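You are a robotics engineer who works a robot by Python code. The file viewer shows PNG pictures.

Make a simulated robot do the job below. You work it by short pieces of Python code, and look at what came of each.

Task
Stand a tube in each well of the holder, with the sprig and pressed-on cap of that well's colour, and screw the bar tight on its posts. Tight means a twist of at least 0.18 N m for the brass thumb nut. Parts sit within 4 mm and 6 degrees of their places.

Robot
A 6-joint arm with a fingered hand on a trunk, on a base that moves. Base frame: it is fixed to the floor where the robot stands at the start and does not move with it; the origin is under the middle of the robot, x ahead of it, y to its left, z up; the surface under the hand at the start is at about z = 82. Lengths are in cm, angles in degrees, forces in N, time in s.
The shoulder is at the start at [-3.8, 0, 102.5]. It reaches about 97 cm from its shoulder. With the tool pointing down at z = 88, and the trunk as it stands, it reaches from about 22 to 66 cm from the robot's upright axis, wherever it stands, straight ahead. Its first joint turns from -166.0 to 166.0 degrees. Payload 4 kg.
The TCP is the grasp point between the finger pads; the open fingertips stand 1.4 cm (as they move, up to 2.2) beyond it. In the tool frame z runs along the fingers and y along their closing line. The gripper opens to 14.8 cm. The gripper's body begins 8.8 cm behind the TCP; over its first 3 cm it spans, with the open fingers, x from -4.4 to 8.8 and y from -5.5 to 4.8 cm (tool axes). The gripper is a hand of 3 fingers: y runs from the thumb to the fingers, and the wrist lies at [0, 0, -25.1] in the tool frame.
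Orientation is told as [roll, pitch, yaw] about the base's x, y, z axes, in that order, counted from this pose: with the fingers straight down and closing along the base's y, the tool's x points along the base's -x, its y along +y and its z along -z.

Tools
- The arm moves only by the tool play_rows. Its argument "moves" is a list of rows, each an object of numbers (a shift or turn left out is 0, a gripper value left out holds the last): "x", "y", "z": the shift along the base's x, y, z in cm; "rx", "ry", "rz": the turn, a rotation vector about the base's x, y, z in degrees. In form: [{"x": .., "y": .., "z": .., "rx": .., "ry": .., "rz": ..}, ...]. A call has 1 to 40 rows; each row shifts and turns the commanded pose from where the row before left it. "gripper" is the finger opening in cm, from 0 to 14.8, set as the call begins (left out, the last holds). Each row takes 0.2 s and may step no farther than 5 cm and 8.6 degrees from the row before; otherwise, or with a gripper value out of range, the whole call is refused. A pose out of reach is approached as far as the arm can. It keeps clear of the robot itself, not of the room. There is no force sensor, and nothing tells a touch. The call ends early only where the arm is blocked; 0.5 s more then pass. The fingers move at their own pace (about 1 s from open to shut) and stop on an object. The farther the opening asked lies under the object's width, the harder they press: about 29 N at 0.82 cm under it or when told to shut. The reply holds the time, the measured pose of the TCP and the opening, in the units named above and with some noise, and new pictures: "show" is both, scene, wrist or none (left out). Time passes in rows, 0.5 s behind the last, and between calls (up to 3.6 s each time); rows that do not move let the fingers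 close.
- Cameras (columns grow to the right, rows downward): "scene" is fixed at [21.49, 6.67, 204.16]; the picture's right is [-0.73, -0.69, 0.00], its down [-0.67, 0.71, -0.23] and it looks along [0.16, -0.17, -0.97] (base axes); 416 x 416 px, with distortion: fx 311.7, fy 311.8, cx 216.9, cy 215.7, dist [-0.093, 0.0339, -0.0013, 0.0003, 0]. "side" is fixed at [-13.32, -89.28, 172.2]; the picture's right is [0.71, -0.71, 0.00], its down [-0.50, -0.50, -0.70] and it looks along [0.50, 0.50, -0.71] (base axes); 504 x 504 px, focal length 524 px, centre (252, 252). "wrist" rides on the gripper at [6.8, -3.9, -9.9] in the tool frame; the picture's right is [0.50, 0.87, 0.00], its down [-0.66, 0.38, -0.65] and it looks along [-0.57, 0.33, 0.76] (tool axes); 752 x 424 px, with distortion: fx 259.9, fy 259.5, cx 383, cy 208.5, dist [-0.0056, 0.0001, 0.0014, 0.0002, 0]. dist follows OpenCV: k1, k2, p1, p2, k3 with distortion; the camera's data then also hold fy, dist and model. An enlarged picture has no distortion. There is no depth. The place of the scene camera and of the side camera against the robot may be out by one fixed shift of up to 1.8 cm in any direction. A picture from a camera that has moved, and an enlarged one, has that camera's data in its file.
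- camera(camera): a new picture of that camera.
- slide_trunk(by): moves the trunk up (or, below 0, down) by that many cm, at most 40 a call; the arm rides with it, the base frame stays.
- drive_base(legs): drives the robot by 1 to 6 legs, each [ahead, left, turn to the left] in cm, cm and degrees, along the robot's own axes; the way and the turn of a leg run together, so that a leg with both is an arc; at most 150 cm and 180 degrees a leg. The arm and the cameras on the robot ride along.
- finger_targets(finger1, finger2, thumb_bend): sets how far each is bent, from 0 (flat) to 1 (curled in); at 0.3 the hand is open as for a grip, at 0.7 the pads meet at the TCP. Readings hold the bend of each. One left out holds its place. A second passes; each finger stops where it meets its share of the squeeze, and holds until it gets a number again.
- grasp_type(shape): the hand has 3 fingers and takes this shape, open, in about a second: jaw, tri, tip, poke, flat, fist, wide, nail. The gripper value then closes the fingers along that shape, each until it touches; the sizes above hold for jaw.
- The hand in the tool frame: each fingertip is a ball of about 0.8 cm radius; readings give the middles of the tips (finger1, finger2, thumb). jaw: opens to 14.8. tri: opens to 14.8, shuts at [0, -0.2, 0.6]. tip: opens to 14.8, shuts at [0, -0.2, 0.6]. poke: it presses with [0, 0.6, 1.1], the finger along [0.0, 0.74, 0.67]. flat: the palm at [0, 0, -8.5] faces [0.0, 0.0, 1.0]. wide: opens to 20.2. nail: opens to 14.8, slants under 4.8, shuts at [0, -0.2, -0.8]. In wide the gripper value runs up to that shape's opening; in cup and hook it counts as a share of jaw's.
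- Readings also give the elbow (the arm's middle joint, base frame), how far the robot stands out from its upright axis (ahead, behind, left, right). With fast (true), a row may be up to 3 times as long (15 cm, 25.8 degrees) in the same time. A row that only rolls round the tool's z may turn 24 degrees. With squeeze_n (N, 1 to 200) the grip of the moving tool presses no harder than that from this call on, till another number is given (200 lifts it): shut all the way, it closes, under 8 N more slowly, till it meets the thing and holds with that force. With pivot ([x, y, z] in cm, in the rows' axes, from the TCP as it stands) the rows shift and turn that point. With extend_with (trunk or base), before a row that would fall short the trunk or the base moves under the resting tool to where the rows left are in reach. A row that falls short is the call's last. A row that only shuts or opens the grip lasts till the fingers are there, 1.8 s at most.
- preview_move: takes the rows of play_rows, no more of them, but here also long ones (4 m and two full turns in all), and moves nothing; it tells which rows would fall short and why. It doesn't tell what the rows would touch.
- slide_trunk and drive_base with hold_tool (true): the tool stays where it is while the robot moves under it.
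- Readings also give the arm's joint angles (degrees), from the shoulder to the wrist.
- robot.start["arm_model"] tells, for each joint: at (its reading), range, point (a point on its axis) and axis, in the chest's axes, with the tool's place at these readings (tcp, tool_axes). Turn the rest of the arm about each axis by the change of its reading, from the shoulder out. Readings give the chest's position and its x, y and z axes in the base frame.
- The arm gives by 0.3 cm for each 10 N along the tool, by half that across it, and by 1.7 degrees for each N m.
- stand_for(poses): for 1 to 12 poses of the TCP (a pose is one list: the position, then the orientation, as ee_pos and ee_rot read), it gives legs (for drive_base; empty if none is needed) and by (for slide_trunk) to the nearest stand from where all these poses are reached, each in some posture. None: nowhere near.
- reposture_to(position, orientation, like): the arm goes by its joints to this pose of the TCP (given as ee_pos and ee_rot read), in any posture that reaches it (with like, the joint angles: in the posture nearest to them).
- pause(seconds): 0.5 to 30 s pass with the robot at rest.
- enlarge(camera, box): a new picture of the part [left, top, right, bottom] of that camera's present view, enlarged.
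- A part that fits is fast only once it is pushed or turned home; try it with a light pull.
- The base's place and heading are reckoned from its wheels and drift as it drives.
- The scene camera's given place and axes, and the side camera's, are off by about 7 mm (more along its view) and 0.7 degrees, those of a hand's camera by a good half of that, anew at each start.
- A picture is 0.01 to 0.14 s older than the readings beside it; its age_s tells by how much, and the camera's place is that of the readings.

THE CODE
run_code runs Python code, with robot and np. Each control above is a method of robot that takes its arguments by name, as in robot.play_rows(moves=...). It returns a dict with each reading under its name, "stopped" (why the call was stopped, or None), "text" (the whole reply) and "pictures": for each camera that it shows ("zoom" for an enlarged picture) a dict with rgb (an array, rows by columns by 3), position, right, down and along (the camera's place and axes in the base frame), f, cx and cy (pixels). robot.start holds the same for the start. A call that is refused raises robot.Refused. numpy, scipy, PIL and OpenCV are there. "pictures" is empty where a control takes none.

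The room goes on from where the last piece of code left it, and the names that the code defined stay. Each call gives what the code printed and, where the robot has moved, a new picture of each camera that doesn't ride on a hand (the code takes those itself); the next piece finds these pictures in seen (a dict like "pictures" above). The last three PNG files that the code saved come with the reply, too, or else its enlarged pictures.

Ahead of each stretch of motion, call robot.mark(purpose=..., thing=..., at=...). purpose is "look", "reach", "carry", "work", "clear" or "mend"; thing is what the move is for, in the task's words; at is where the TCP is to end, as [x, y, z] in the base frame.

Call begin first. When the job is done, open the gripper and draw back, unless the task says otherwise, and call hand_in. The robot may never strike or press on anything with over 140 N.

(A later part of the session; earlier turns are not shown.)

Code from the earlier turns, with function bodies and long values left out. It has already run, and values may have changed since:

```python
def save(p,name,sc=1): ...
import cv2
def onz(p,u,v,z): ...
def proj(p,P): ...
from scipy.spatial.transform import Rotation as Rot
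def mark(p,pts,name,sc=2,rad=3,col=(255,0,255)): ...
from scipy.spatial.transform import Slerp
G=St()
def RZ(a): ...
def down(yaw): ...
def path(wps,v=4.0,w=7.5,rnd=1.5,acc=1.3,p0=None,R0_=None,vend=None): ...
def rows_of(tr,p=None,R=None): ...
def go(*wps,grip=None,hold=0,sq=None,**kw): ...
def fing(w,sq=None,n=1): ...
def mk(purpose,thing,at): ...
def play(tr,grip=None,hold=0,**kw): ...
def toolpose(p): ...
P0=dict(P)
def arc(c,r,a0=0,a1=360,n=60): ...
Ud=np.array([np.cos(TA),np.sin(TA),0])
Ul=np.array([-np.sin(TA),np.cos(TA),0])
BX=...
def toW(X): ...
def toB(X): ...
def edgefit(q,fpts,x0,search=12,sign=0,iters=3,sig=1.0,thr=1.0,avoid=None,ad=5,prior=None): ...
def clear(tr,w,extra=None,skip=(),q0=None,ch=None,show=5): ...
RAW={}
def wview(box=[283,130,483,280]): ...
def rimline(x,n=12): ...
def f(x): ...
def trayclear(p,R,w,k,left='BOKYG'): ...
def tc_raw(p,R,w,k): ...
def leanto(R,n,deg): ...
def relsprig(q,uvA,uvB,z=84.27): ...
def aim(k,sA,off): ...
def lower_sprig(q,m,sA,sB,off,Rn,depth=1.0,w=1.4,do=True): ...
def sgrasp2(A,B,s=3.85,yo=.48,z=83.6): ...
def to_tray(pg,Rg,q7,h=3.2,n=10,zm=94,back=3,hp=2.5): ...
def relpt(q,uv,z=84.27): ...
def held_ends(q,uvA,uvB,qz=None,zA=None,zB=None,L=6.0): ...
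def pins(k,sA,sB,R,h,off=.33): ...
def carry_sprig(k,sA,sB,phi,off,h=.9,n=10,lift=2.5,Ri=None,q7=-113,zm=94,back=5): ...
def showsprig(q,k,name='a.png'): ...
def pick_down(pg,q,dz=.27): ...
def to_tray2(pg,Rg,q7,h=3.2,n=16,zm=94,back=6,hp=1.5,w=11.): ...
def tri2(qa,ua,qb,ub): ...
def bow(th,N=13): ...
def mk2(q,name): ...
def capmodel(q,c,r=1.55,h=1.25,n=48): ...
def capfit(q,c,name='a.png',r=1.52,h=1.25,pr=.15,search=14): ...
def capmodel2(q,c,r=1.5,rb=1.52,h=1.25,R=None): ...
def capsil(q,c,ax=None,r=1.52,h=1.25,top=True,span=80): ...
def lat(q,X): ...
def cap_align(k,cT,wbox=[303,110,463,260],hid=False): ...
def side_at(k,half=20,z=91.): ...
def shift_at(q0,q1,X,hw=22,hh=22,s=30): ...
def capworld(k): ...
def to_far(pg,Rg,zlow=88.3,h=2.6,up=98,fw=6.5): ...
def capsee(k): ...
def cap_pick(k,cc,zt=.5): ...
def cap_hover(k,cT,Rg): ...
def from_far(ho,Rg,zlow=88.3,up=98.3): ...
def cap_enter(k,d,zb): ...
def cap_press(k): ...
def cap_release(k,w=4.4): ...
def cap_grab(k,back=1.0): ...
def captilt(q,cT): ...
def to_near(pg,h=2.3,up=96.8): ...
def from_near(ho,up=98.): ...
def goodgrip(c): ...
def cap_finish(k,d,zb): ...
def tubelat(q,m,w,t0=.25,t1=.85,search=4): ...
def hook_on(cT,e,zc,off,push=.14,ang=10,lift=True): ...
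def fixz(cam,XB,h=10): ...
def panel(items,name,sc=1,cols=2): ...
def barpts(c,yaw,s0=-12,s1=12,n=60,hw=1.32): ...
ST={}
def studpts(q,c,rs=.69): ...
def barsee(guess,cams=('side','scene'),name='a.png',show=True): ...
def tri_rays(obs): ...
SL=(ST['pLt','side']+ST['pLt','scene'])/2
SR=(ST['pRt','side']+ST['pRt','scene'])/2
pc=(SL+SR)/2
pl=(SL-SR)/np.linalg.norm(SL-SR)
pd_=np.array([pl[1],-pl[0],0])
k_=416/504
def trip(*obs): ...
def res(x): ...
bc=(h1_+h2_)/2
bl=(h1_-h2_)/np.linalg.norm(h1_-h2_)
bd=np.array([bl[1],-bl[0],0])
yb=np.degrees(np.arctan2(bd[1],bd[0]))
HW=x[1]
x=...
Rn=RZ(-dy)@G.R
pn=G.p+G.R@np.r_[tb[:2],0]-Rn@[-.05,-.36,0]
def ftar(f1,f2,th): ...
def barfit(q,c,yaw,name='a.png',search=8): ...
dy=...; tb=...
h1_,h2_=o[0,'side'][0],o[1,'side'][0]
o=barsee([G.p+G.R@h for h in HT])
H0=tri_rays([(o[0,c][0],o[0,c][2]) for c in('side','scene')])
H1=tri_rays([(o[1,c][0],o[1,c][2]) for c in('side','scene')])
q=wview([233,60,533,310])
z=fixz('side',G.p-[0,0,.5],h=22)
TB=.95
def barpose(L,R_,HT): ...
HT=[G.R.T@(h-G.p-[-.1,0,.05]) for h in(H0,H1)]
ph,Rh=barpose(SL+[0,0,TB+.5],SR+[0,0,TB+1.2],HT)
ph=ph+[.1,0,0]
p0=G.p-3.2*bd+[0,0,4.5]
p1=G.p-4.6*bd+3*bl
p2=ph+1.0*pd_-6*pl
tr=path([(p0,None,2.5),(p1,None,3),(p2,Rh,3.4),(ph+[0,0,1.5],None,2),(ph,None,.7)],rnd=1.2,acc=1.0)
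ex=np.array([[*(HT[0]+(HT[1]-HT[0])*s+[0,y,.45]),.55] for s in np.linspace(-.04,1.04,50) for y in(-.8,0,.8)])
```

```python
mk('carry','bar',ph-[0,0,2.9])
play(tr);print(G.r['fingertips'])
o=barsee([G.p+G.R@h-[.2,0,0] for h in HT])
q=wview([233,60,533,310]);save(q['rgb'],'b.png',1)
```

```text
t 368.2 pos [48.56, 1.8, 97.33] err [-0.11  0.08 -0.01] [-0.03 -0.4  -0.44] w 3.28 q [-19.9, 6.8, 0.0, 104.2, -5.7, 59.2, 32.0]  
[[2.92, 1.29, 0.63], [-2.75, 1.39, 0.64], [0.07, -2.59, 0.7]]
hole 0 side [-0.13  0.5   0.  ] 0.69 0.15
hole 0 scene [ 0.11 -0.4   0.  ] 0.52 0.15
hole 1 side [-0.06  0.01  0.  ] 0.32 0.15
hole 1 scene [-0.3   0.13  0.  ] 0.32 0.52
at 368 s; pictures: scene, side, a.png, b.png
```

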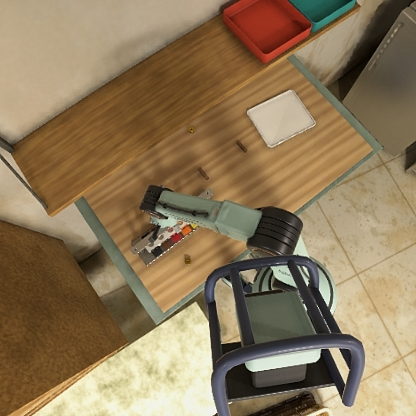

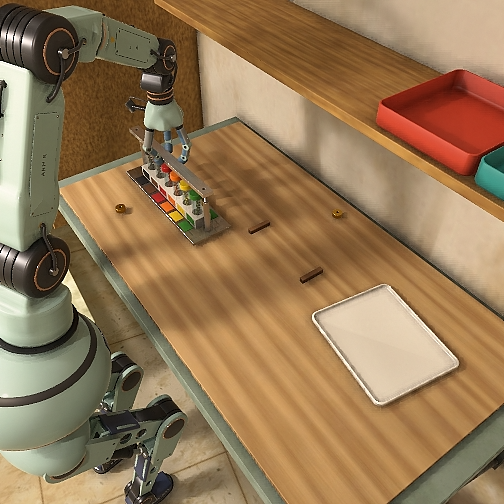

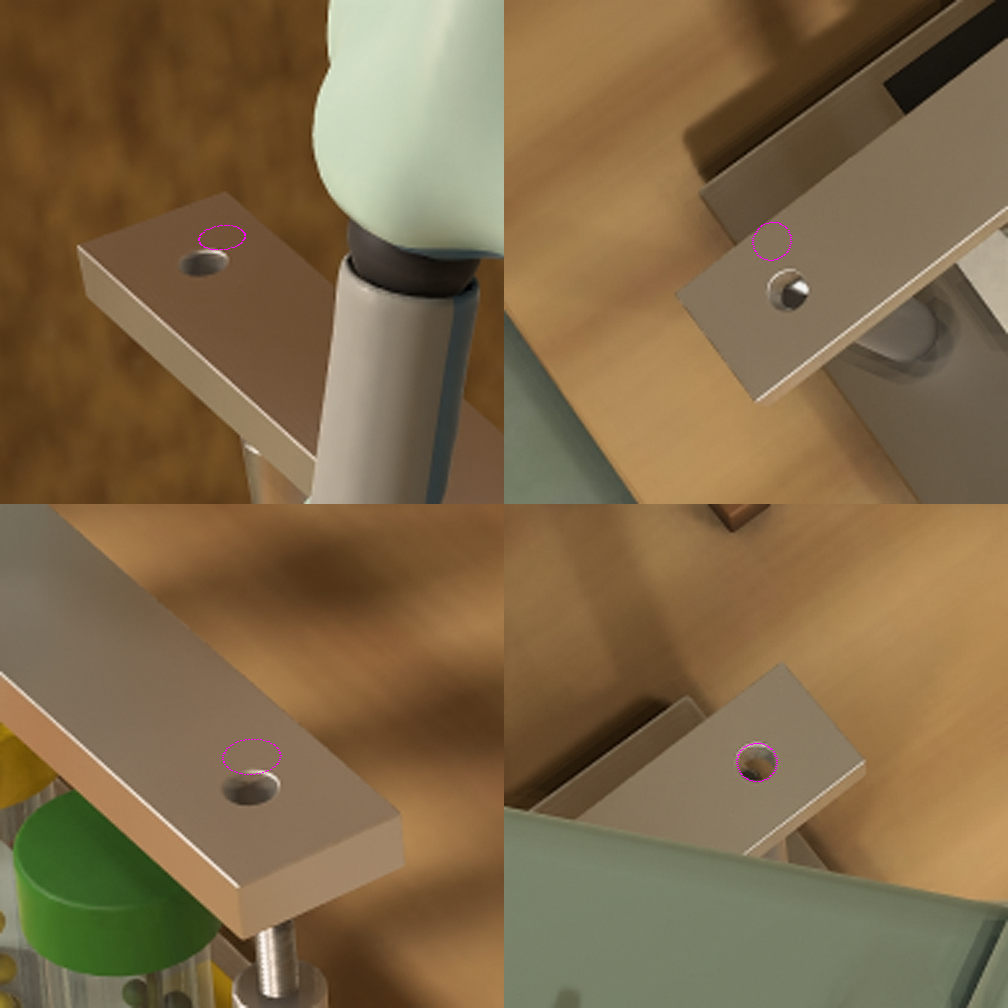

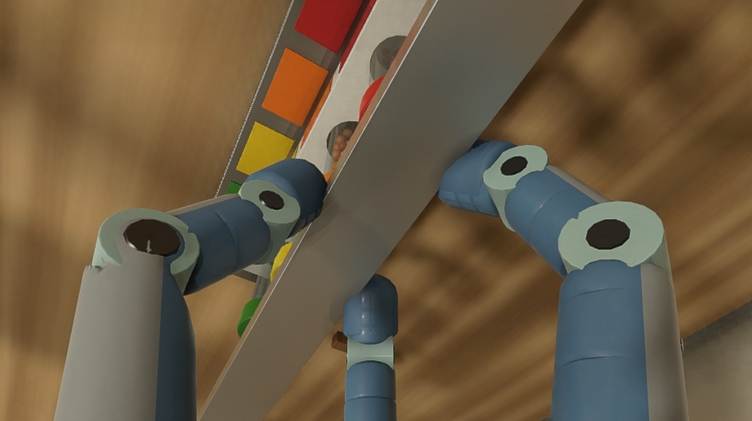

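```python
print(G.r['bend'],G.r['text'][-900:])
H0=trip((o[0,'side'][2],203,264),(o[0,'scene'][2],284*k_,290*k_));H1=trip((o[1,'side'][2],251,283),(o[1,'scene'][2],252*k_,259*k_))
def barpts3(L,R_,roll,end,q,T=TB):
    "outline of one end of the bar: hole rim and top edges"
    l=(L-R_)/np.linalg.norm(L-R_);d=np.cross(l,[0,0,1]);d/=np.linalg.norm(d);d=Rot.from_rotvec(l*roll).apply(d);n=np.cross(d,l)
    c,s,r0=(L,1,.385) if end==0 else (R_,-1,.405)
    a=np.linspace(0,2*np.pi,40,endpoint=False)[:,None];f=lambda a:c+r0*(np.cos(a)*l+np.sin(a)*d)
    t=np.linspace(-1.6,1.6,20)[:,None];w=np.linspace(-1.1,1.1,16)[:,None]
    A=[f(a),c+t*l+HW*d,c+t*l-HW*d,c+s*EL*l+w*d];B_=[f(a+.01),A[1]+.01*l,A[2]+.01*l,A[3]+.01*d]
    return np.vstack(A),np.vstack(B_)
EL=1.8
def barmeas(H0,H1,roll=0,name='a.png',search=7):
    Qs={(i,cam):fixz(cam,c,h=12 if cam=='side' else 6) for i,c in enumerate((H0,H1)) for cam in('side','scene')};H=[H0,H1];res={}
    for rep_ in range(2):
        it=[]
        for i in(0,1):
            ob=[]
            for cam in('side','scene'):
                q_=Qs[i,cam];sh=(lambda x:np.r_[x[:2],0])
                x,e,fr,E=edgefit(q_,lambda x:barpts3(H[0]+sh(x),H[1]+sh(x),x[2],i,q_),[1e-3,1e-3,roll+1e-3],search=search,thr=.5,sig=1.2,prior=np.array([1,1,.02 if cam=='scene' else .3]))
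                res[i,cam]=(H[i]+sh(x),fr,q_,x[2]);it.append((q_,barpts3(H[0]+sh(x),H[1]+sh(x),x[2],i,q_)[0]))
                k=('pLt','pRt')[i];ob.append((H[i]+sh(x)-ST[k,cam]+(SL,SR)[i],q_))
            res[i]=tri_rays(ob)
        H=[res[0],res[1]];roll=(res[0,'side'][3]+res[1,'side'][3])/2
    panel(it,name)
    print('fits',[round(res[i,c][1],2) for i in(0,1) for c in('side','scene')],'roll',np.degrees([res[0,'side'][3],res[1,'side'][3]]).round(1),'len %.2f'%np.linalg.norm(H[0]-H[1]))
    F=np.array([pd_,pl,[0,0,1]]);print('L-stud (depth,left,up)',F@(H[0]-SL),' R-stud',F@(H[1]-SR))
    return H[0],H[1],roll,res
H0,H1,roll,res=barmeas(H0,H1,0.08)
```

```text
[0.57, 0.58, 0.62] time_s: 368.2
ee_pos: [48.56, 1.8, 97.33]
ee_rot: [0.4, -1.2, -99.1]
gripper_width: 3.28
shape: fingers
bend: [0.57, 0.58, 0.62]
fingertips: [[2.92, 1.29, 0.63], [-2.75, 1.39, 0.64], [0.07, -2.59, 0.7]]
joint angles: [-19.9, 6.8, 0.0, 104.2, -5.7, 59.2, 32.0]
elbow: [19.25, -9.3, 137.44]
joints allow a turn about the tool's z of: [140.0, -200.0]
trunk travel left (down, up): [-17.5, 14.2]
robot x, y, heading: [8.72, -11.78, 0.3]
stands out: [45.5, 31.3, 35.8, 26.0]
chest position: [1.9, -12.02, 103.09]
chest axes: [[0.9822, 0.0045, -0.1875], [-0.0045, 1.0, 0.0], [0.1875, 0.0009, 0.9823]]
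fits [0.79, 0.68, 0.78, 0.75] roll [ 0.  -0.2] len 31.79
L-stud (depth,left,up) [-0.92 -0.11  1.46]  R-stud [-0.25 -0.06  1.66]
at 368 s; pictures: a.png
```

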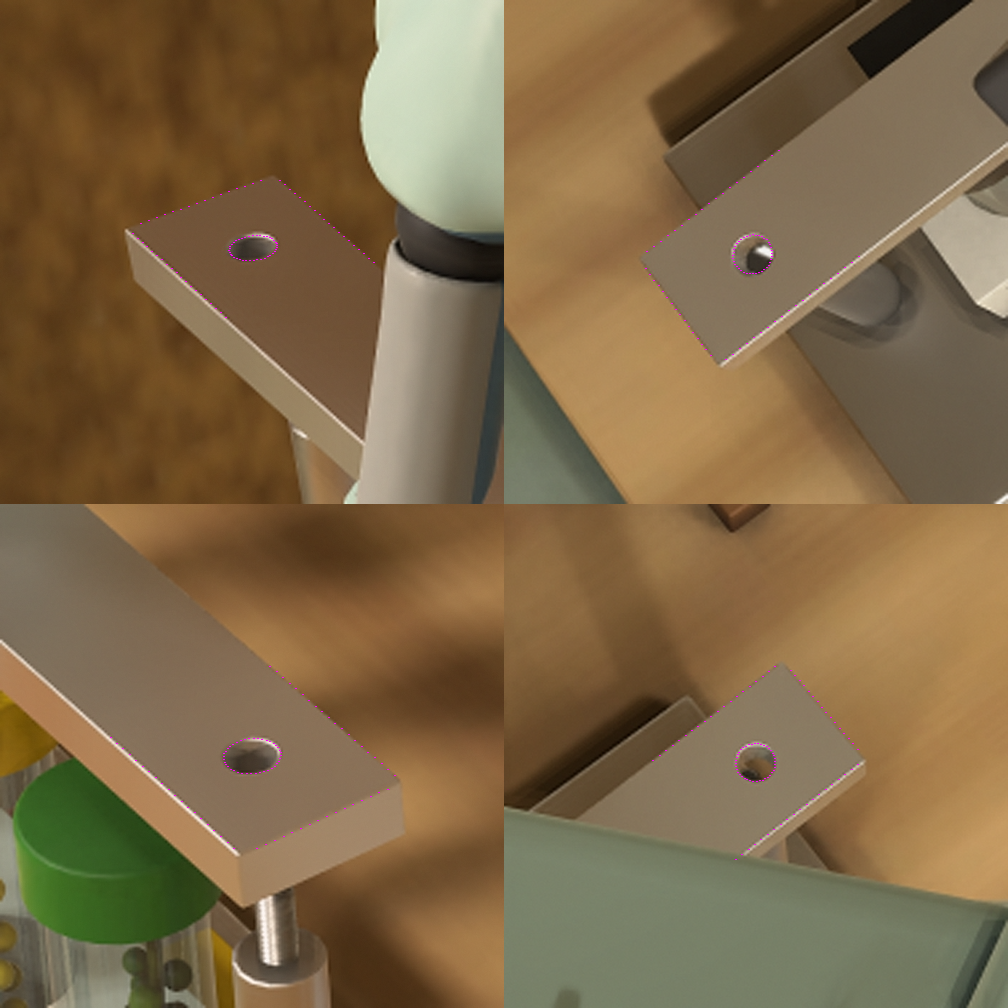

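```python
def barmove(H0,H1,L,R_):
    "commanded pose that takes the measured holes to L, R_ (centre and direction)"
    u0=(H0-H1)/np.linalg.norm(H0-H1);u1=(L-R_)/np.linalg.norm(L-R_);ax=np.cross(u0,u1);dR=Rot.from_rotvec(ax).as_matrix()
    c0=(H0+H1)/2;c1=(L+R_)/2
    return c1+dR@(G.p-c0),dR@G.R
Z=np.array([0,0,1.])
L_,R__=SL+Z*(TB+.25),SR+Z*(TB+.75)
pn,Rn=barmove(H0,H1,L_,R__);print(pn-G.p)
play(path([(pn,Rn,.35)]));print(G.r['fingertips'],G.r['bend'])
H0,H1,roll,res=barmeas(L_,R__,0,search=14)
```

```text
[ 0.59 -0.02 -0.12]
t 369.3 pos [49.08, 1.76, 97.33] err [-0.19  0.05  0.11] [ 0.17 -0.01 -0.46] w 3.24 q [-19.7, 7.8, 0.0, 103.0, -5.8, 60.0, 32.7]  
[[2.87, 1.91, 0.52], [-2.82, 2.04, 0.7], [0.02, -1.95, 0.71]] [0.56, 0.56, 0.65]
fits [0.27, 0.23, 0.53, 0.58] roll [0.4 1.7] len 31.74
L-stud (depth,left,up) [-0.17 -0.2   1.34]  R-stud [ 0.33 -0.11  1.69]
at 369 s; pictures: scene, side, a.png
```

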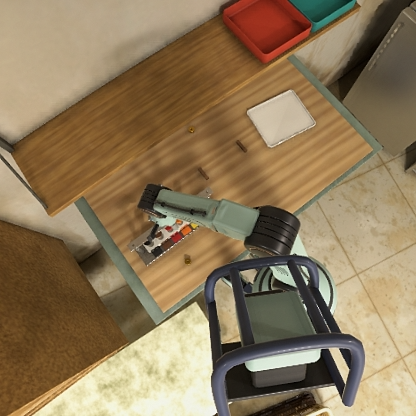

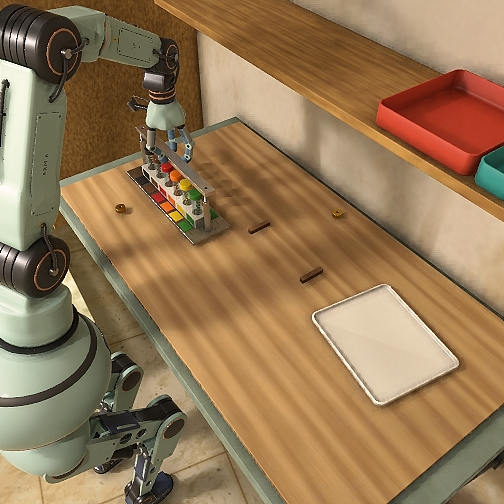

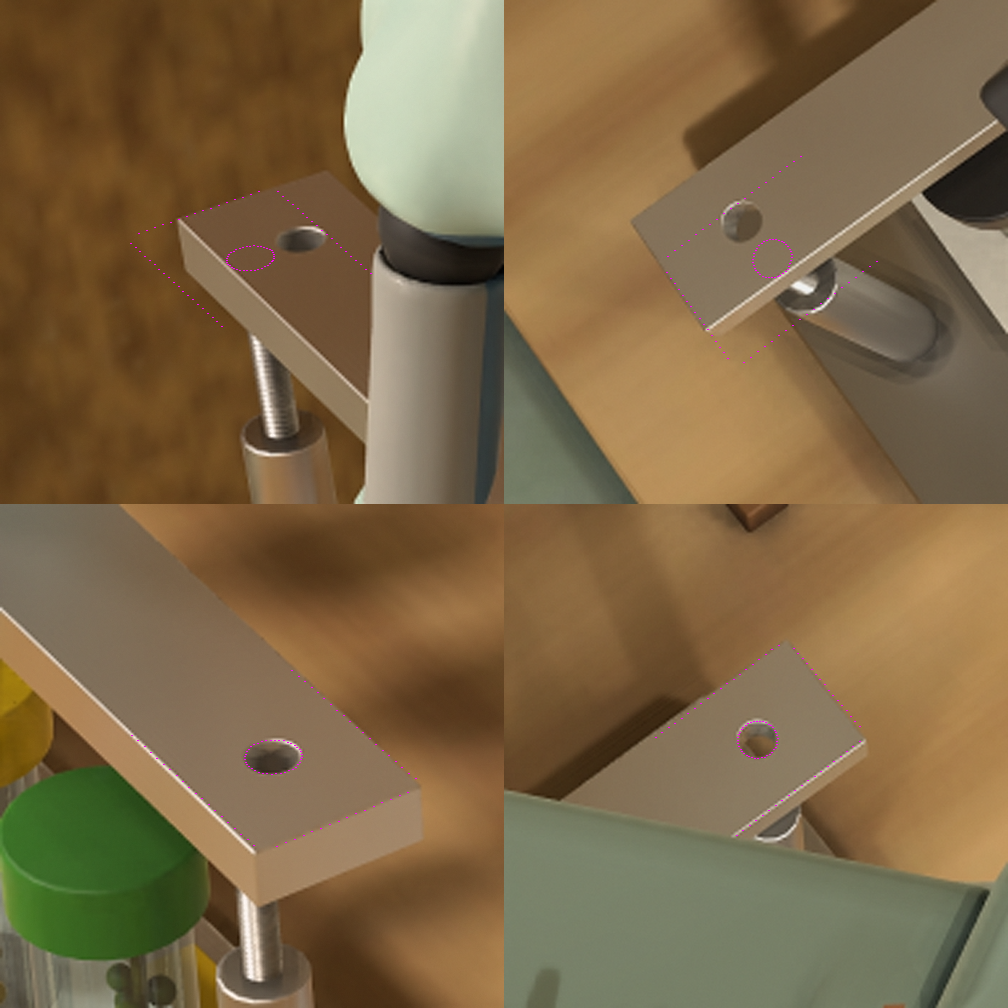

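```python
r=robot.camera(camera='wrist');print({k:v for k,v in r.items() if k in('time_s','bend','fingertips')})
for i in range(4):
    r=robot.pause(seconds=.5);print(r['time_s'],r['bend'],r['fingertips'],r['gripper_width'])
G.r=r
```

```text
{}
369.8 [0.57, 0.57, 0.63] [[2.79, 1.56, 0.62], [-2.91, 1.39, 0.53], [0.03, -2.34, 0.69]] 3.29
370.3 [0.56, 0.56, 0.64] [[2.76, 1.88, 0.58], [-2.76, 1.88, 0.64], [0.03, -2.1, 0.76]] 3.38
370.8 [0.56, 0.56, 0.64] [[2.76, 1.88, 0.58], [-2.77, 1.9, 0.61], [-0.03, -1.92, 0.58]] 3.26
371.3 [0.57, 0.57, 0.64] [[2.79, 1.51, 0.56], [-2.93, 1.63, 0.55], [-0.01, -2.32, 0.83]] 3.3
at 371 s; pictures: scene, side
```

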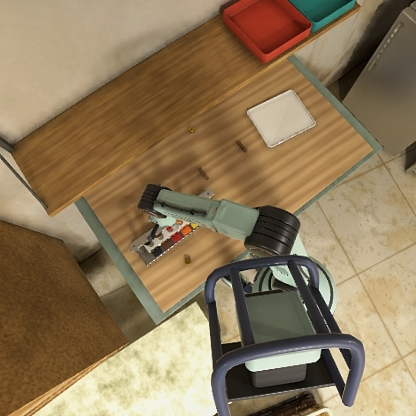

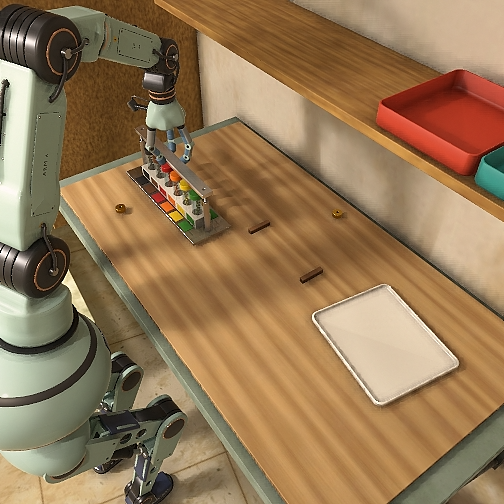

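```python
play([],hold=1,squeeze_n=60);print(G.r['bend'],G.r['fingertips'])
for i in range(3):
    r=robot.pause(seconds=.5);print(r['time_s'],r['bend'],r['fingertips'],r['gripper_width'])
G.r=r
```

```text
t 372.0 pos [49.08, 1.76, 97.32] err [-0.19  0.05  0.1 ] [ 0.17 -0.01 -0.46] w 3.21 q [-19.7, 7.8, 0.0, 103.0, -5.8, 60.0, 32.7]  
[0.55, 0.56, 0.64] [[2.84, 1.84, 0.63], [-2.72, 2.1, 0.73], [-0.09, -1.68, 0.53]]
372.5 [0.55, 0.56, 0.64] [[2.84, 1.84, 0.63], [-2.66, 2.14, 0.64], [-0.06, -1.84, 0.5]] 3.16
373.0 [0.55, 0.56, 0.64] [[2.84, 1.84, 0.63], [-2.66, 2.14, 0.64], [-0.06, -1.84, 0.5]] 3.16
373.5 [0.55, 0.56, 0.64] [[2.84, 1.84, 0.63], [-2.66, 2.14, 0.64], [-0.06, -1.84, 0.5]] 3.16
at 374 s; pictures: scene, side
```

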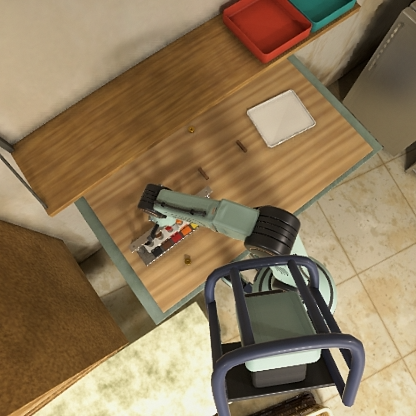

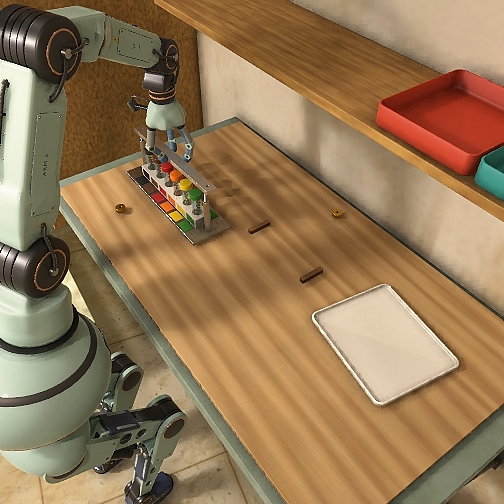

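```python
def coarse(q_,pts,rng=70):
    im=cv2.GaussianBlur(q_['rgb'].astype(np.float32),(0,0),1.5);gx=cv2.Sobel(im,cv2.CV_32F,1,0);gy=cv2.Sobel(im,cv2.CV_32F,0,1)
    a=proj(q_,pts[0]);t=proj(q_,pts[1])-a;t/=np.linalg.norm(t,axis=1)[:,None];n=np.c_[t[:,1],-t[:,0]]
    s=np.arange(-rng,rng+1,2);du,dv=np.meshgrid(s,s);Hh,W=im.shape[:2];S=0
    for (u,v),nn in zip(a,n):
        iu=np.clip((u+du).astype(int),0,W-1);iv=np.clip((v+dv).astype(int),0,Hh-1)
        S=S+np.minimum(np.linalg.norm(gx[iv,iu]*nn[0]+gy[iv,iu]*nn[1],axis=-1),25)
    j=np.unravel_index(S.argmax(),S.shape);return np.array([du[j],dv[j]])
def barmeas2(H0,H1,roll=0,name='a.png'):
    H=[H0,H1];g=[]
    for i in(0,1):
        ob=[]
        for cam in('side','scene'):
            q_=fixz(cam,H[i],h=12 if cam=='side' else 6);uv=proj(q_,H[i])+coarse(q_,barpts3(H0,H1,roll,i,q_));ob.append((q_,*uv))
        g.append(trip(*ob))
    return barmeas(g[0],g[1],roll,name)
H0,H1,roll,res=barmeas2(L_+.6*pd_,R__+.5*pd_)
```

```text
fits [0.8, 0.69, 0.8, 0.78] roll [3.4 3.3] len 31.78
L-stud (depth,left,up) [ 0.46 -0.11  1.04]  R-stud [ 0.71 -0.04  2.01]
at 374 s; pictures: a.png
```

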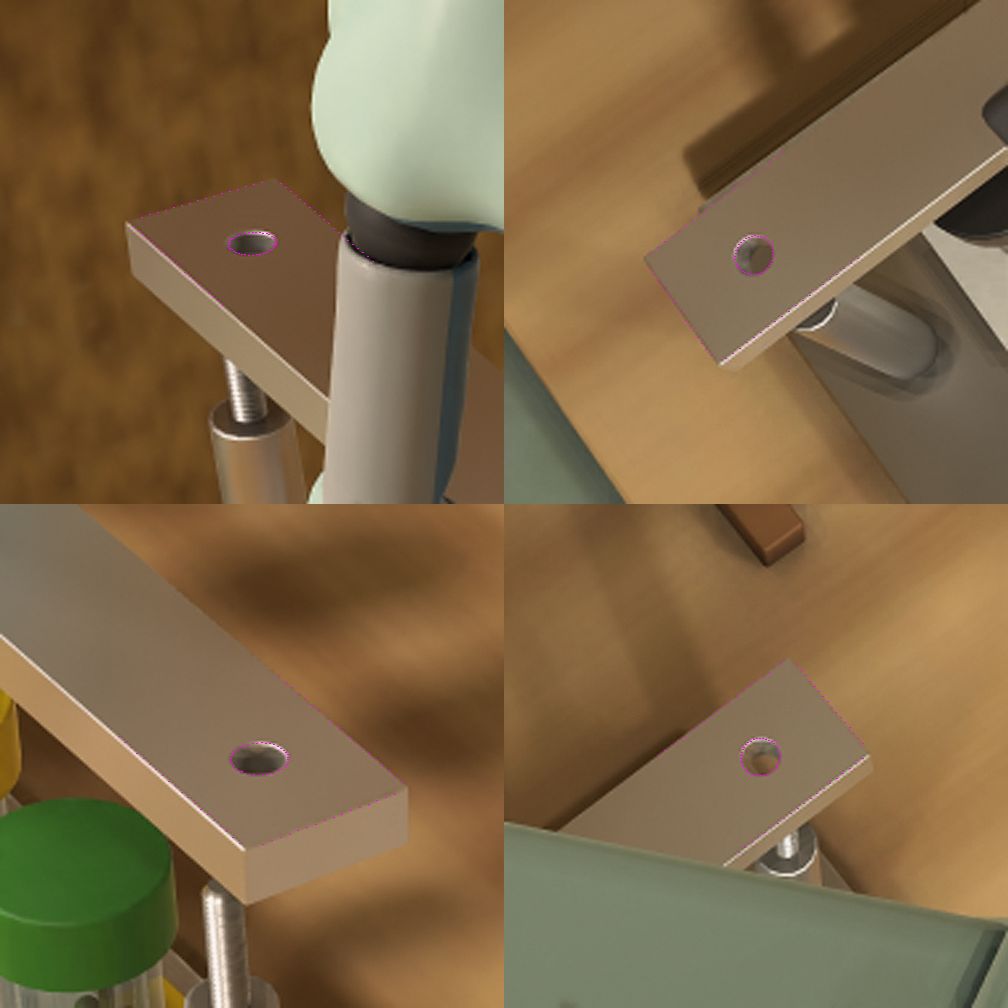

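```python
def barmove(H0,H1,L,R_,roll=0):
    u0=(H0-H1)/np.linalg.norm(H0-H1);u1=(L-R_)/np.linalg.norm(L-R_);dR=Rot.from_rotvec(np.cross(u0,u1)).as_matrix()@Rot.from_rotvec(-roll*u0).as_matrix()
    c0=(H0+H1)/2;c1=(L+R_)/2
    return c1+dR@(G.p-c0),dR@G.R
L_,R__=SL+Z*1.2+.02*pl,SR+Z*1.8+.02*pl
pn,Rn=barmove(H0,H1,L_,R__,roll);print(pn-G.p)
play(path([(pn,Rn,.3)]));print(G.r['fingertips'],G.r['bend'])
H0,H1,roll,res=barmeas2(L_,R__)
```

```text
[-0.57  0.18 -0.01]
t 375.2 pos [48.65, 2.05, 97.27] err [-0.05  0.16  0.06] [ 0.07 -0.24 -0.79] w 3.16 q [-21.0, 5.4, 0.0, 106.8, -7.9, 55.4, 36.2]  
[[2.84, 1.84, 0.63], [-2.66, 2.14, 0.64], [-0.06, -1.84, 0.5]] [0.55, 0.56, 0.64]
fits [0.72, 0.77, 0.76, 0.73] roll [-1.3 -0.4] len 31.78
L-stud (depth,left,up) [0.26 0.04 1.11]  R-stud [-0.05  0.1   1.85]
at 375 s; pictures: scene, side, a.png
```

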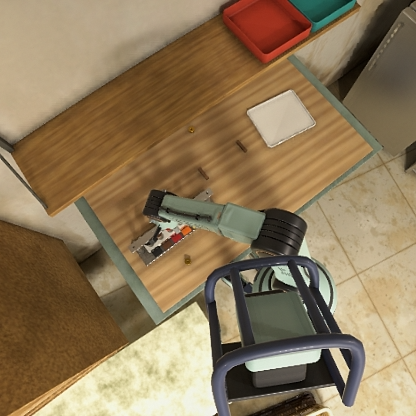

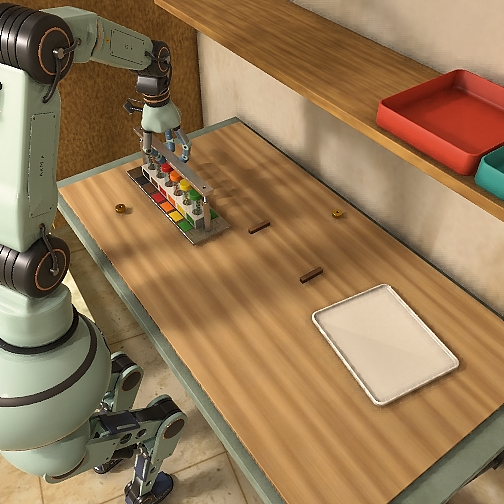

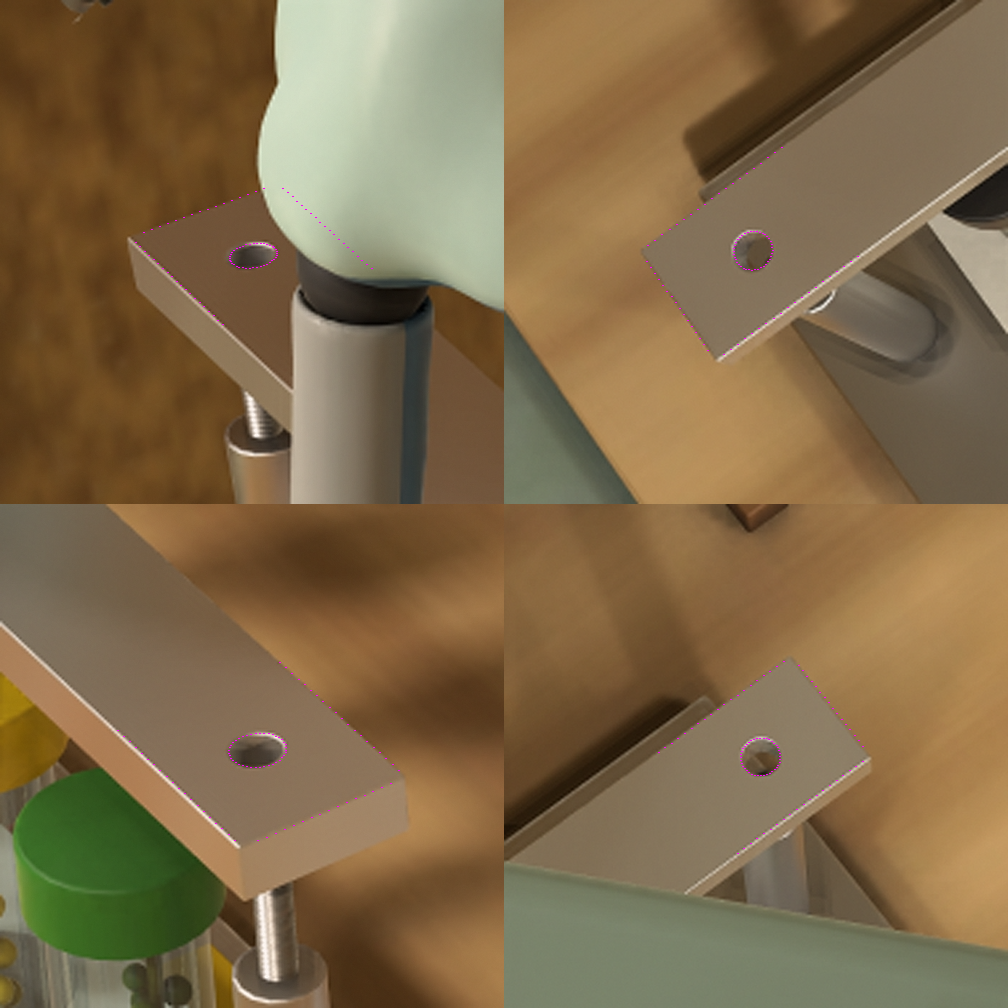

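```python
L_,R__=SL+Z*1.15-.03*pd_,SR+Z*1.85+.03*pd_
pn,Rn=barmove(H0,H1,L_,R__,roll*.5);print(pn-G.p)
play([((G.p+pn)/2+[0,0,.01],Slerp([0,1],Rot.from_matrix([G.R,Rn]))(.5).as_matrix()),(pn,Rn),(pn-[0,0,.1],Rn),(pn-[0,0,.3],Rn),(pn-[0,0,.55],Rn)]);print(G.r['fingertips'],G.r['bend'])
H0,H1,roll,res=barmeas2(L_-.55*Z,R__-.55*Z)
```

```text
[-0.12 -0.05  0.02]
t 376.5 pos [48.5, 1.81, 96.68] err [-0.09 -0.02  0.  ] [ 0.09 -0.38 -0.55] w 3.16 q [-20.6, 5.6, 0.0, 107.5, -7.5, 54.6, 34.8]  
[[2.84, 1.84, 0.63], [-2.66, 2.14, 0.64], [-0.06, -1.84, 0.5]] [0.55, 0.56, 0.64]
fits [0.72, 0.84, 0.8, 0.79] roll [-0.8 -0.1] len 31.78
L-stud (depth,left,up) [-0.11 -0.06  0.65]  R-stud [ 0.09 -0.    1.28]
at 377 s; pictures: scene, side, a.png
```

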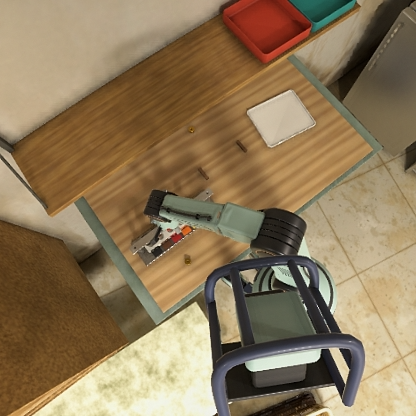

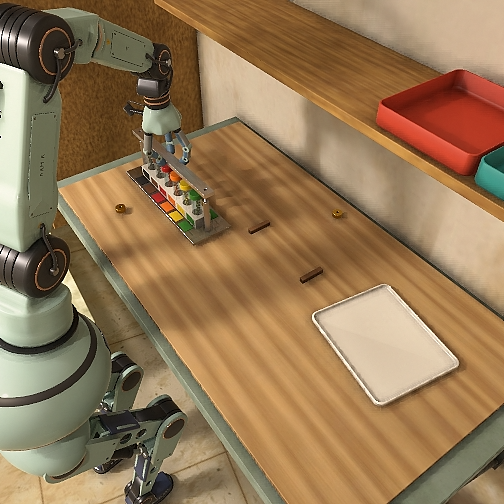

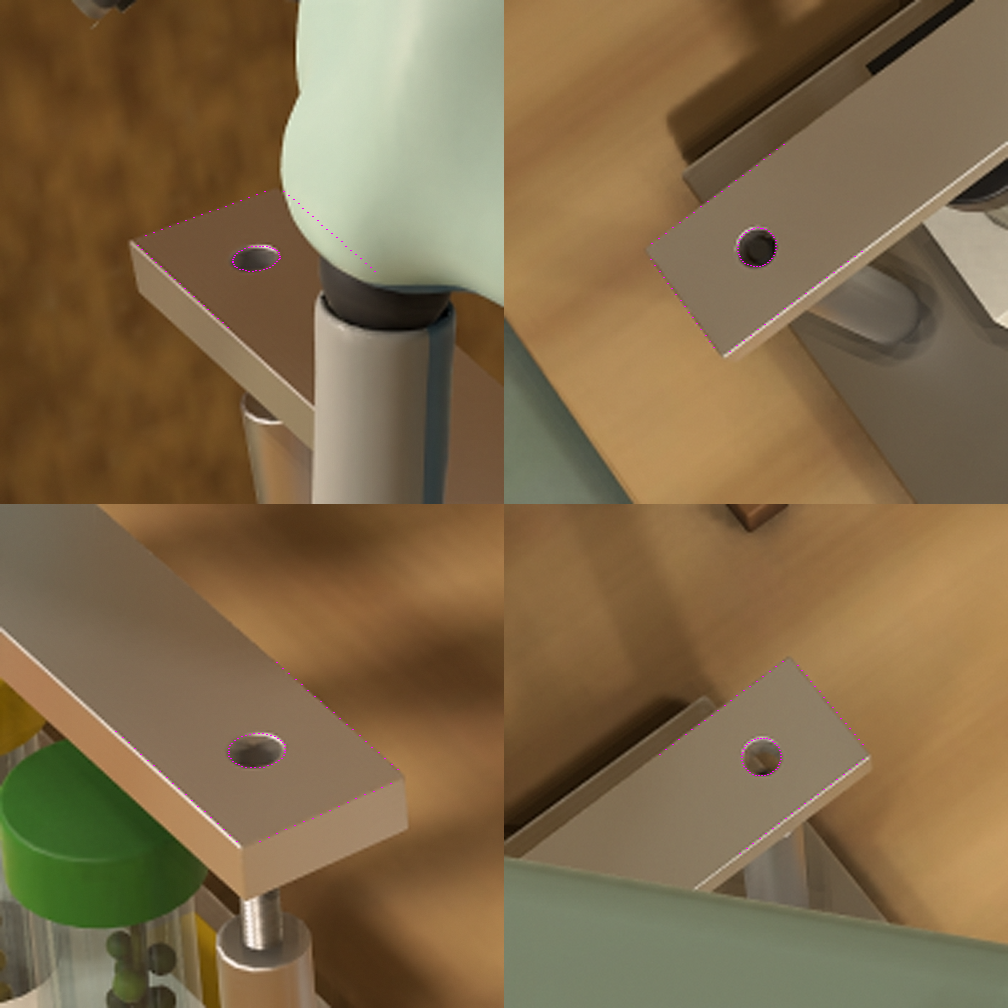

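```python
pa,Ra=barmove(H0,H1,SL+Z*.5-.04*pd_,SR+Z*1.08+.02*pd_)
L_,R__=SL+Z*.25-.03*pd_,SR+Z*.4+.01*pd_
pn,Rn=barmove(H0,H1,L_,R__);print(pa-G.p,pn-G.p)
sl=Slerp([0,1],Rot.from_matrix([Ra,Rn]))
play([(pa,Ra)]+[(pa+(pn-pa)*t,sl(t).as_matrix()) for t in(.25,.6,1)]);print(G.r['fingertips'],G.r['bend'])
H0,H1,roll,res=barmeas2(L_,R__)
```

```text
[ 0.01  0.03 -0.17] [ 0.01  0.03 -0.63]
t 377.7 pos [48.45, 1.86, 96.07] err [-0.14 -0.    0.03] [ 0.03 -0.29 -0.65] w 3.16 q [-20.2, 5.8, 0.0, 108.2, -6.7, 53.3, 34.6]  
[[2.84, 1.84, 0.63], [-2.66, 2.14, 0.64], [-0.06, -1.84, 0.5]] [0.55, 0.56, 0.64]
fits [0.68, 0.86, 0.79, 0.78] roll [-0.4 -0.1] len 31.77
L-stud (depth,left,up) [ 0.   -0.01  0.3 ]  R-stud [-0.08  0.05  0.51]
at 378 s; pictures: scene, side, a.png
```

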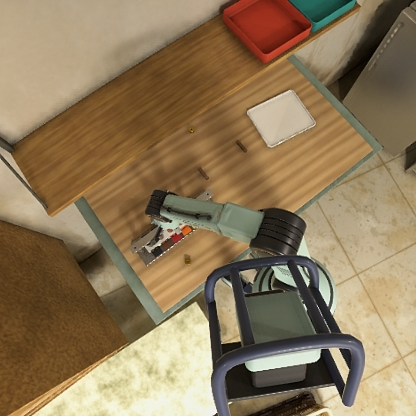

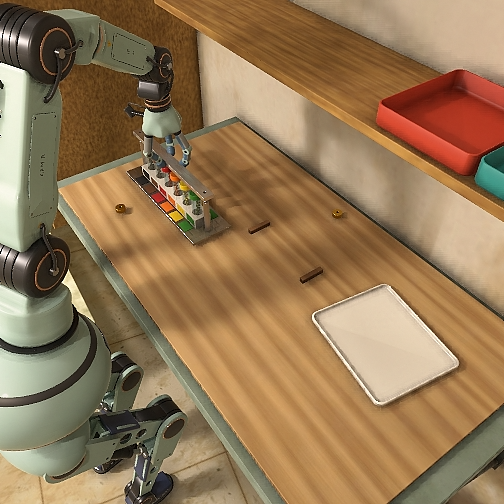

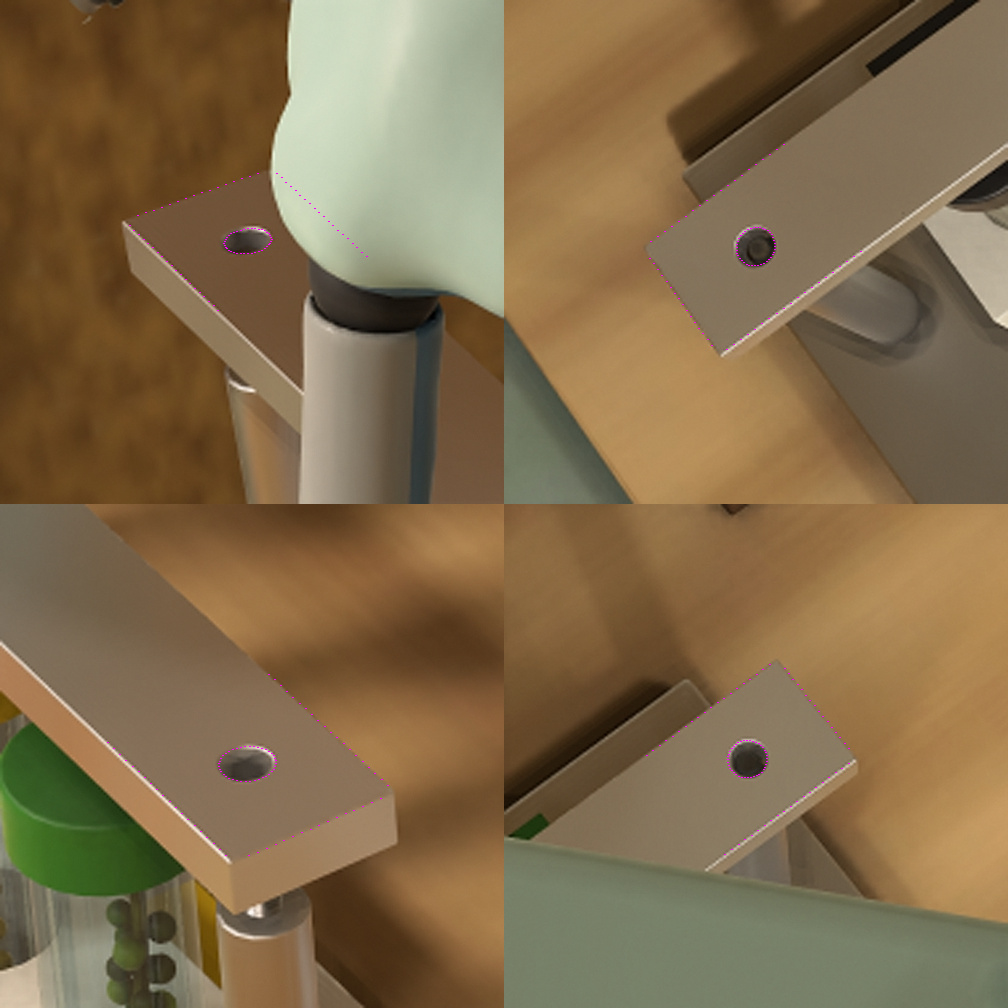

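```python
L_,R__=SL-Z*1.14,SR-Z*1.14
pn,Rn=barmove(H0,H1,L_,R__);print(pn-G.p)
sl=Slerp([0,1],Rot.from_matrix([G.R,Rn]));p_=G.p.copy()
play([(p_+(pn-p_)*t,sl(min(1,2*t)).as_matrix()) for t in(.15,.4,.65,.87,1)]);print(G.r['fingertips'],G.r['bend'])
H0,H1,roll,res=barmeas2(L_,R__)
```

```text
[ 0.04 -0.03 -1.54]
t 378.9 pos [48.55, 1.7, 94.57] err [-0.08 -0.13  0.07] [ 0.01 -0.49 -0.2 ] w 3.16 q [-19.8, 6.6, 0.0, 109.8, -6.5, 50.3, 33.8]  
[[2.84, 1.84, 0.63], [-2.66, 2.14, 0.64], [-0.06, -1.84, 0.5]] [0.56, 0.56, 0.64]
fits [0.58, 0.66, 0.78, 0.73] roll [ 1.8 -0.4] len 31.77
L-stud (depth,left,up) [-0.09 -0.12 -1.11]  R-stud [ 0.09 -0.05 -1.17]
at 379 s; pictures: scene, side, a.png
```

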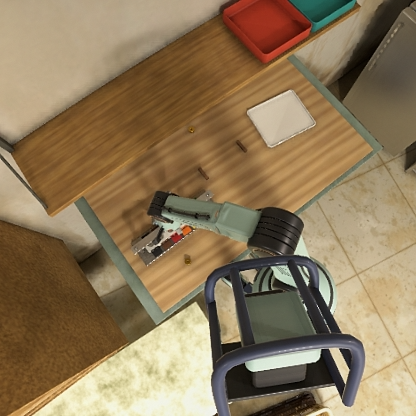

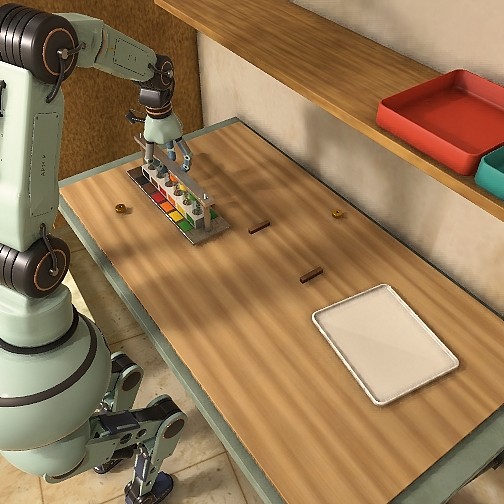

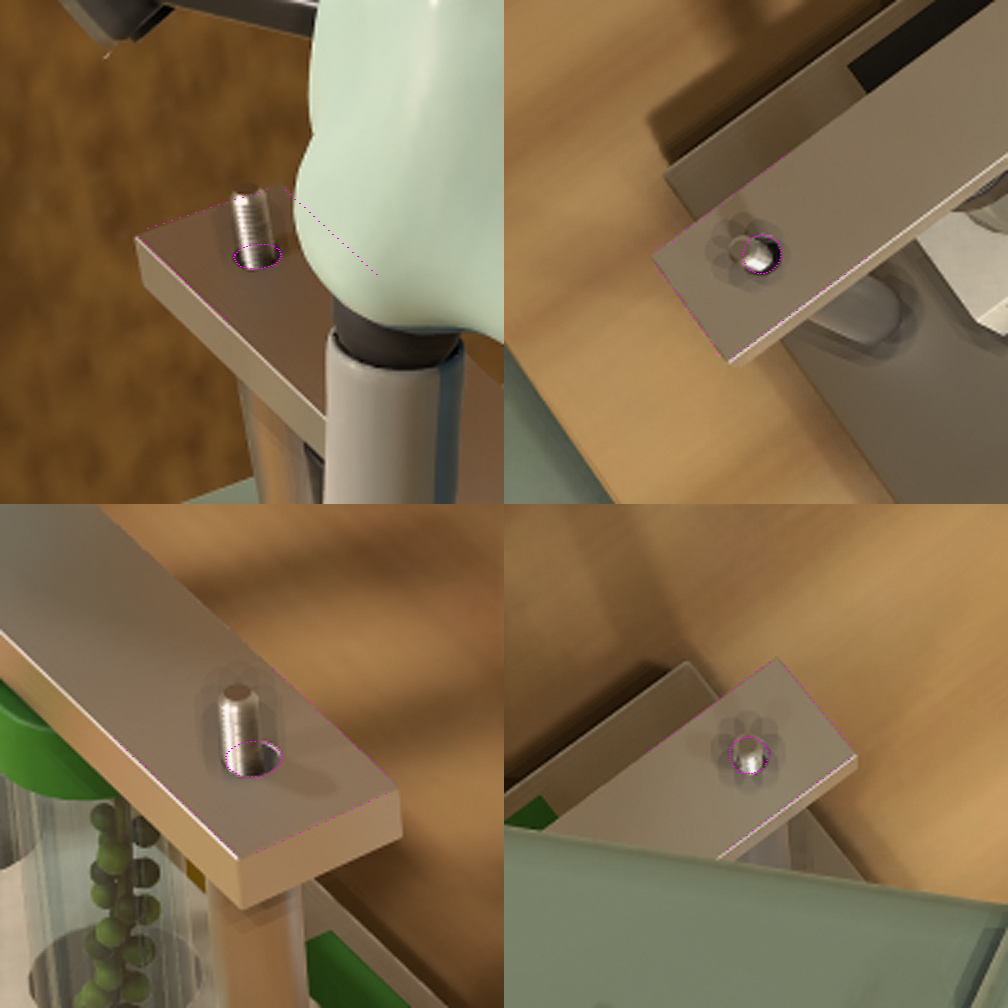

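```python
mk('clear','bar',G.p+[0,0,3.5])
fing(8.2,sq=20);print(G.r['shape'],G.r['fingertips'])
BX['bar']=(toW(np.r_[pc[:2],94.5]),1.36,17.75,94.52)
nA=toB(P0['nA']);print(nA)
def turnpath(wps,yaws,**kw):
    "path through positions with the hand upright at the given yaws (may span more than 180 deg)"
    out=[];p=G.p;y=yaws[0]
    for w_,y1 in zip(wps,yaws[1:]):
        n=int(abs(y1-y)//100)+1
        for i in range(1,n+1): out.append((p+(w_[0]-p)*i/n,down(y+(y1-y)*i/n),*w_[1:]))
        p,y=w_[0],y1
    return path(out,**kw)
y0=G.r['ee_rot'][2]+.4;YA=114
pg=np.r_[nA[:2]+[.2,-.1],84.95]
tr=turnpath([(G.p+[0,0,3.2],2.),(G.p+[0,0,4.2]-4*Ud+1.5*Ul,),(pg+[0,0,8]+1.5*Ud,),(pg+[0,0,3.4],2.)],[y0,y0,y0+55,YA-25,YA],v=3.6,w=20,rnd=.9)
Q,best,e=clear([(p-[.15,0,0],R) for p,R in tr],8.2,show=8);print([p.round(1) for p,R in tr])
print(robot.preview_move(moves=rows_of(tr))['text'][:600])
```

```text
t 380.2 pos [48.45, 1.81, 94.49] err [-0.18 -0.02 -0.01] [ 0.09 -0.61 -0.4 ] w 8.28 q [-19.8, 6.7, 0.0, 109.9, -6.5, 50.2, 33.8]  
jaw [[4.37, 2.45, 0.62], [-4.31, 2.44, 0.6], [-0.01, -4.92, 0.53]]
[35.65  8.   84.81]
15 rows; ikerr 0.00 far 49.7 qmin [ -35.    0.  105.  -10.   39. -162.] qmax [-19.   7. 128.  -4.  59.  32.] dq 18.0 [('bar', (0.31, 0)), ('tO', (1.39, 0)), ('tR', (1.68, 0)), ('tB', (1.71, 0)), ('tY', (1.78, 0)), ('table', (3.55, 14)), ('nA', (3.76, 14)), ('base', (4.14, 14))]
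[array([48.6,  1.8, 95.5]), array([48.5,  1.9, 97.3]), array([47.6,  2.5, 98. ]), array([46.2,  3.2, 98.3]), array([44.9,  4. , 98.6]), array([43.8,  4.5, 97.8]), array([42.7,  5.1, 97. ]), array([41.6,  5.6, 96.2]), array([40.4,  6.1, 95.3]), array([39.3,  6.7, 94.5]), array([38.2,  7.2, 93.6]), array([37.4,  7.6, 92.7]), array([36.7,  7.8, 91.1]), array([36.1,  7.9, 89.3]), array([35.8,  7.9, 88.4])]
every row is in reach
fingertips at the last pose, as now bent (base frame): [[35.2, 3.0, 87.8], [31.7, 10.9, 87.8], [40.2, 9.9, 87.8]]
at 380 s; pictures: scene, side
```

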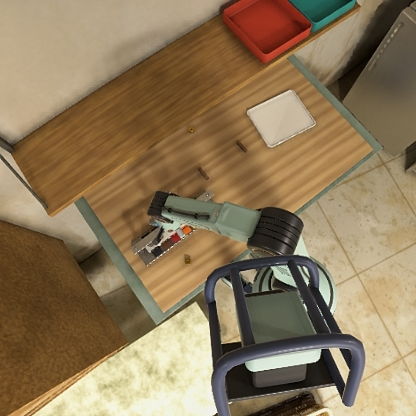

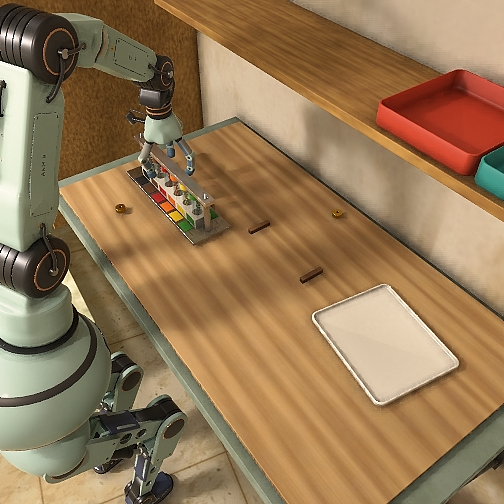

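```python
Q,best,e=clear([(p-[.15,0,0],R) for p,R in tr[1:]],8.2,show=4)
assert best['bar'][0]>1.0
mk('reach','brass thumb nut',pg)
play(tr,fast=True)
q=wview([283,100,483,250]);a,B=toolpose(RAW[id(q)]);print('pic-cmd',a-G.p)
def nutpts(q,c,ph,R=1.3,h=1.2,rb=.33,B_=None,parts='tbh'):
    "12-gon top outline, lower outline on the camera's side, bore"
    an=np.radians(ph+30*np.arange(13));V=R*np.c_[np.cos(an),np.sin(an),0*an];A=[];T=[];d=q['position']-c;d[2]=0;d/=np.linalg.norm(d)
    for i in range(12):
        e=V[i+1]-V[i];m=(V[i]+V[i+1])/2
        for s in(.2,.4,.6,.8):
            if 't' in parts: A.append(c+V[i]+s*e);T.append(e)
            if 'b' in parts and m@d/R>.3: A.append(c+V[i]+s*e-[0,0,h]);T.append(e)
    A=np.array(A);T=np.array(T)
    if 'h' in parts: a1,a2=arc(c,rb,n=16);A=np.vstack([A,a1]);T=np.vstack([T,(a2-a1)*100])
    return A,A+.01*T
def nutfit(q,c,name='a.png',rng=40,pr=.3,R=1.3,h=1.2):
    best=None
    uv=proj(q,c)+coarse(q,nutpts(q,c,0,R,h),rng=rng);c=onz(q,*uv,c[2])
    for ph in(0,10,20):
        x,e,fr,E=edgefit(q,lambda x:nutpts(q,x[:3],x[3],R,h),np.r_[c,ph+.1],search=7,thr=.5,prior=np.array([2,2,pr,100]))
        if best is None or fr>best[2]: best=(x,e,fr)
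    x,e,fr=best;mark(q,nutpts(q,x[:3],x[3],R,h)[0],name,rad=1);print('nut',x.round(2),round(e,2),round(fr,2));return x
x=nutfit(q,nA+[0,0,(a-G.p)[2]]);print('in tool',B.T@(x[:3]-a))
```

```text
14 rows; ikerr 0.00 far 49.7 qmin [ -35.    0.  105.  -10.   39. -162.] qmax [-19.   6. 128.  -4.  59.  30.] dq 18.0 [('bar', (1.15, 5)), ('tB', (2.32, 6)), ('tR', (2.72, 5)), ('tO', (2.88, 0))]
t 383.7 pos [35.6, 8.03, 88.38] err [-0.25  0.13  0.03] [-0.43  0.47 -0.1 ] w 8.23 q [-35.2, 4.6, 0.0, 127.6, -9.9, 39.8, -161.2]  
pic-cmd [-0.16  0.19  0.01]
Traceback (most recent call last):
  File "code220", line 24, in <module>
    x=nutfit(q,nA+[0,0,(a-G.p)[2]]);print('in tool',B.T@(x[:3]-a))
  File "code220", line 21, in nutfit
    x,e,fr,E=edgefit(q,lambda x:nutpts(q,x[:3],x[3],R,h),np.r_[c,ph+.1],search=7,thr=.5,prior=np.array([2,2,pr,100]))
             ~~~~~~~^^^^^^^^^^^^^^^^^^^^^^^^^^^^^^^^^^^^^^^^^^^^^^^^^^^^^^^^^^^^^^^^^^^^^^^^^^^^^^^^^^^^^^^^^^^^^^^^^
  File "code37", line 20, in edgefit
    so=least_squares(f,x,loss='cauchy',f_scale=.7);x=so.x
  File "code37", line 19, in <lambda>
    f=lambda y:np.r_[(((proj(q,fpts(y)[0])-E)*n).sum(1))[ok],[] if prior is None else (y-np.array(x0))/prior]
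                        ~~~~~~~~~~~~~~~~~~^~
ValueError: operands could not be broadcast together with shapes (80,2) (84,2)
at 384 s; pictures: scene, side, 800_zoom.png
```

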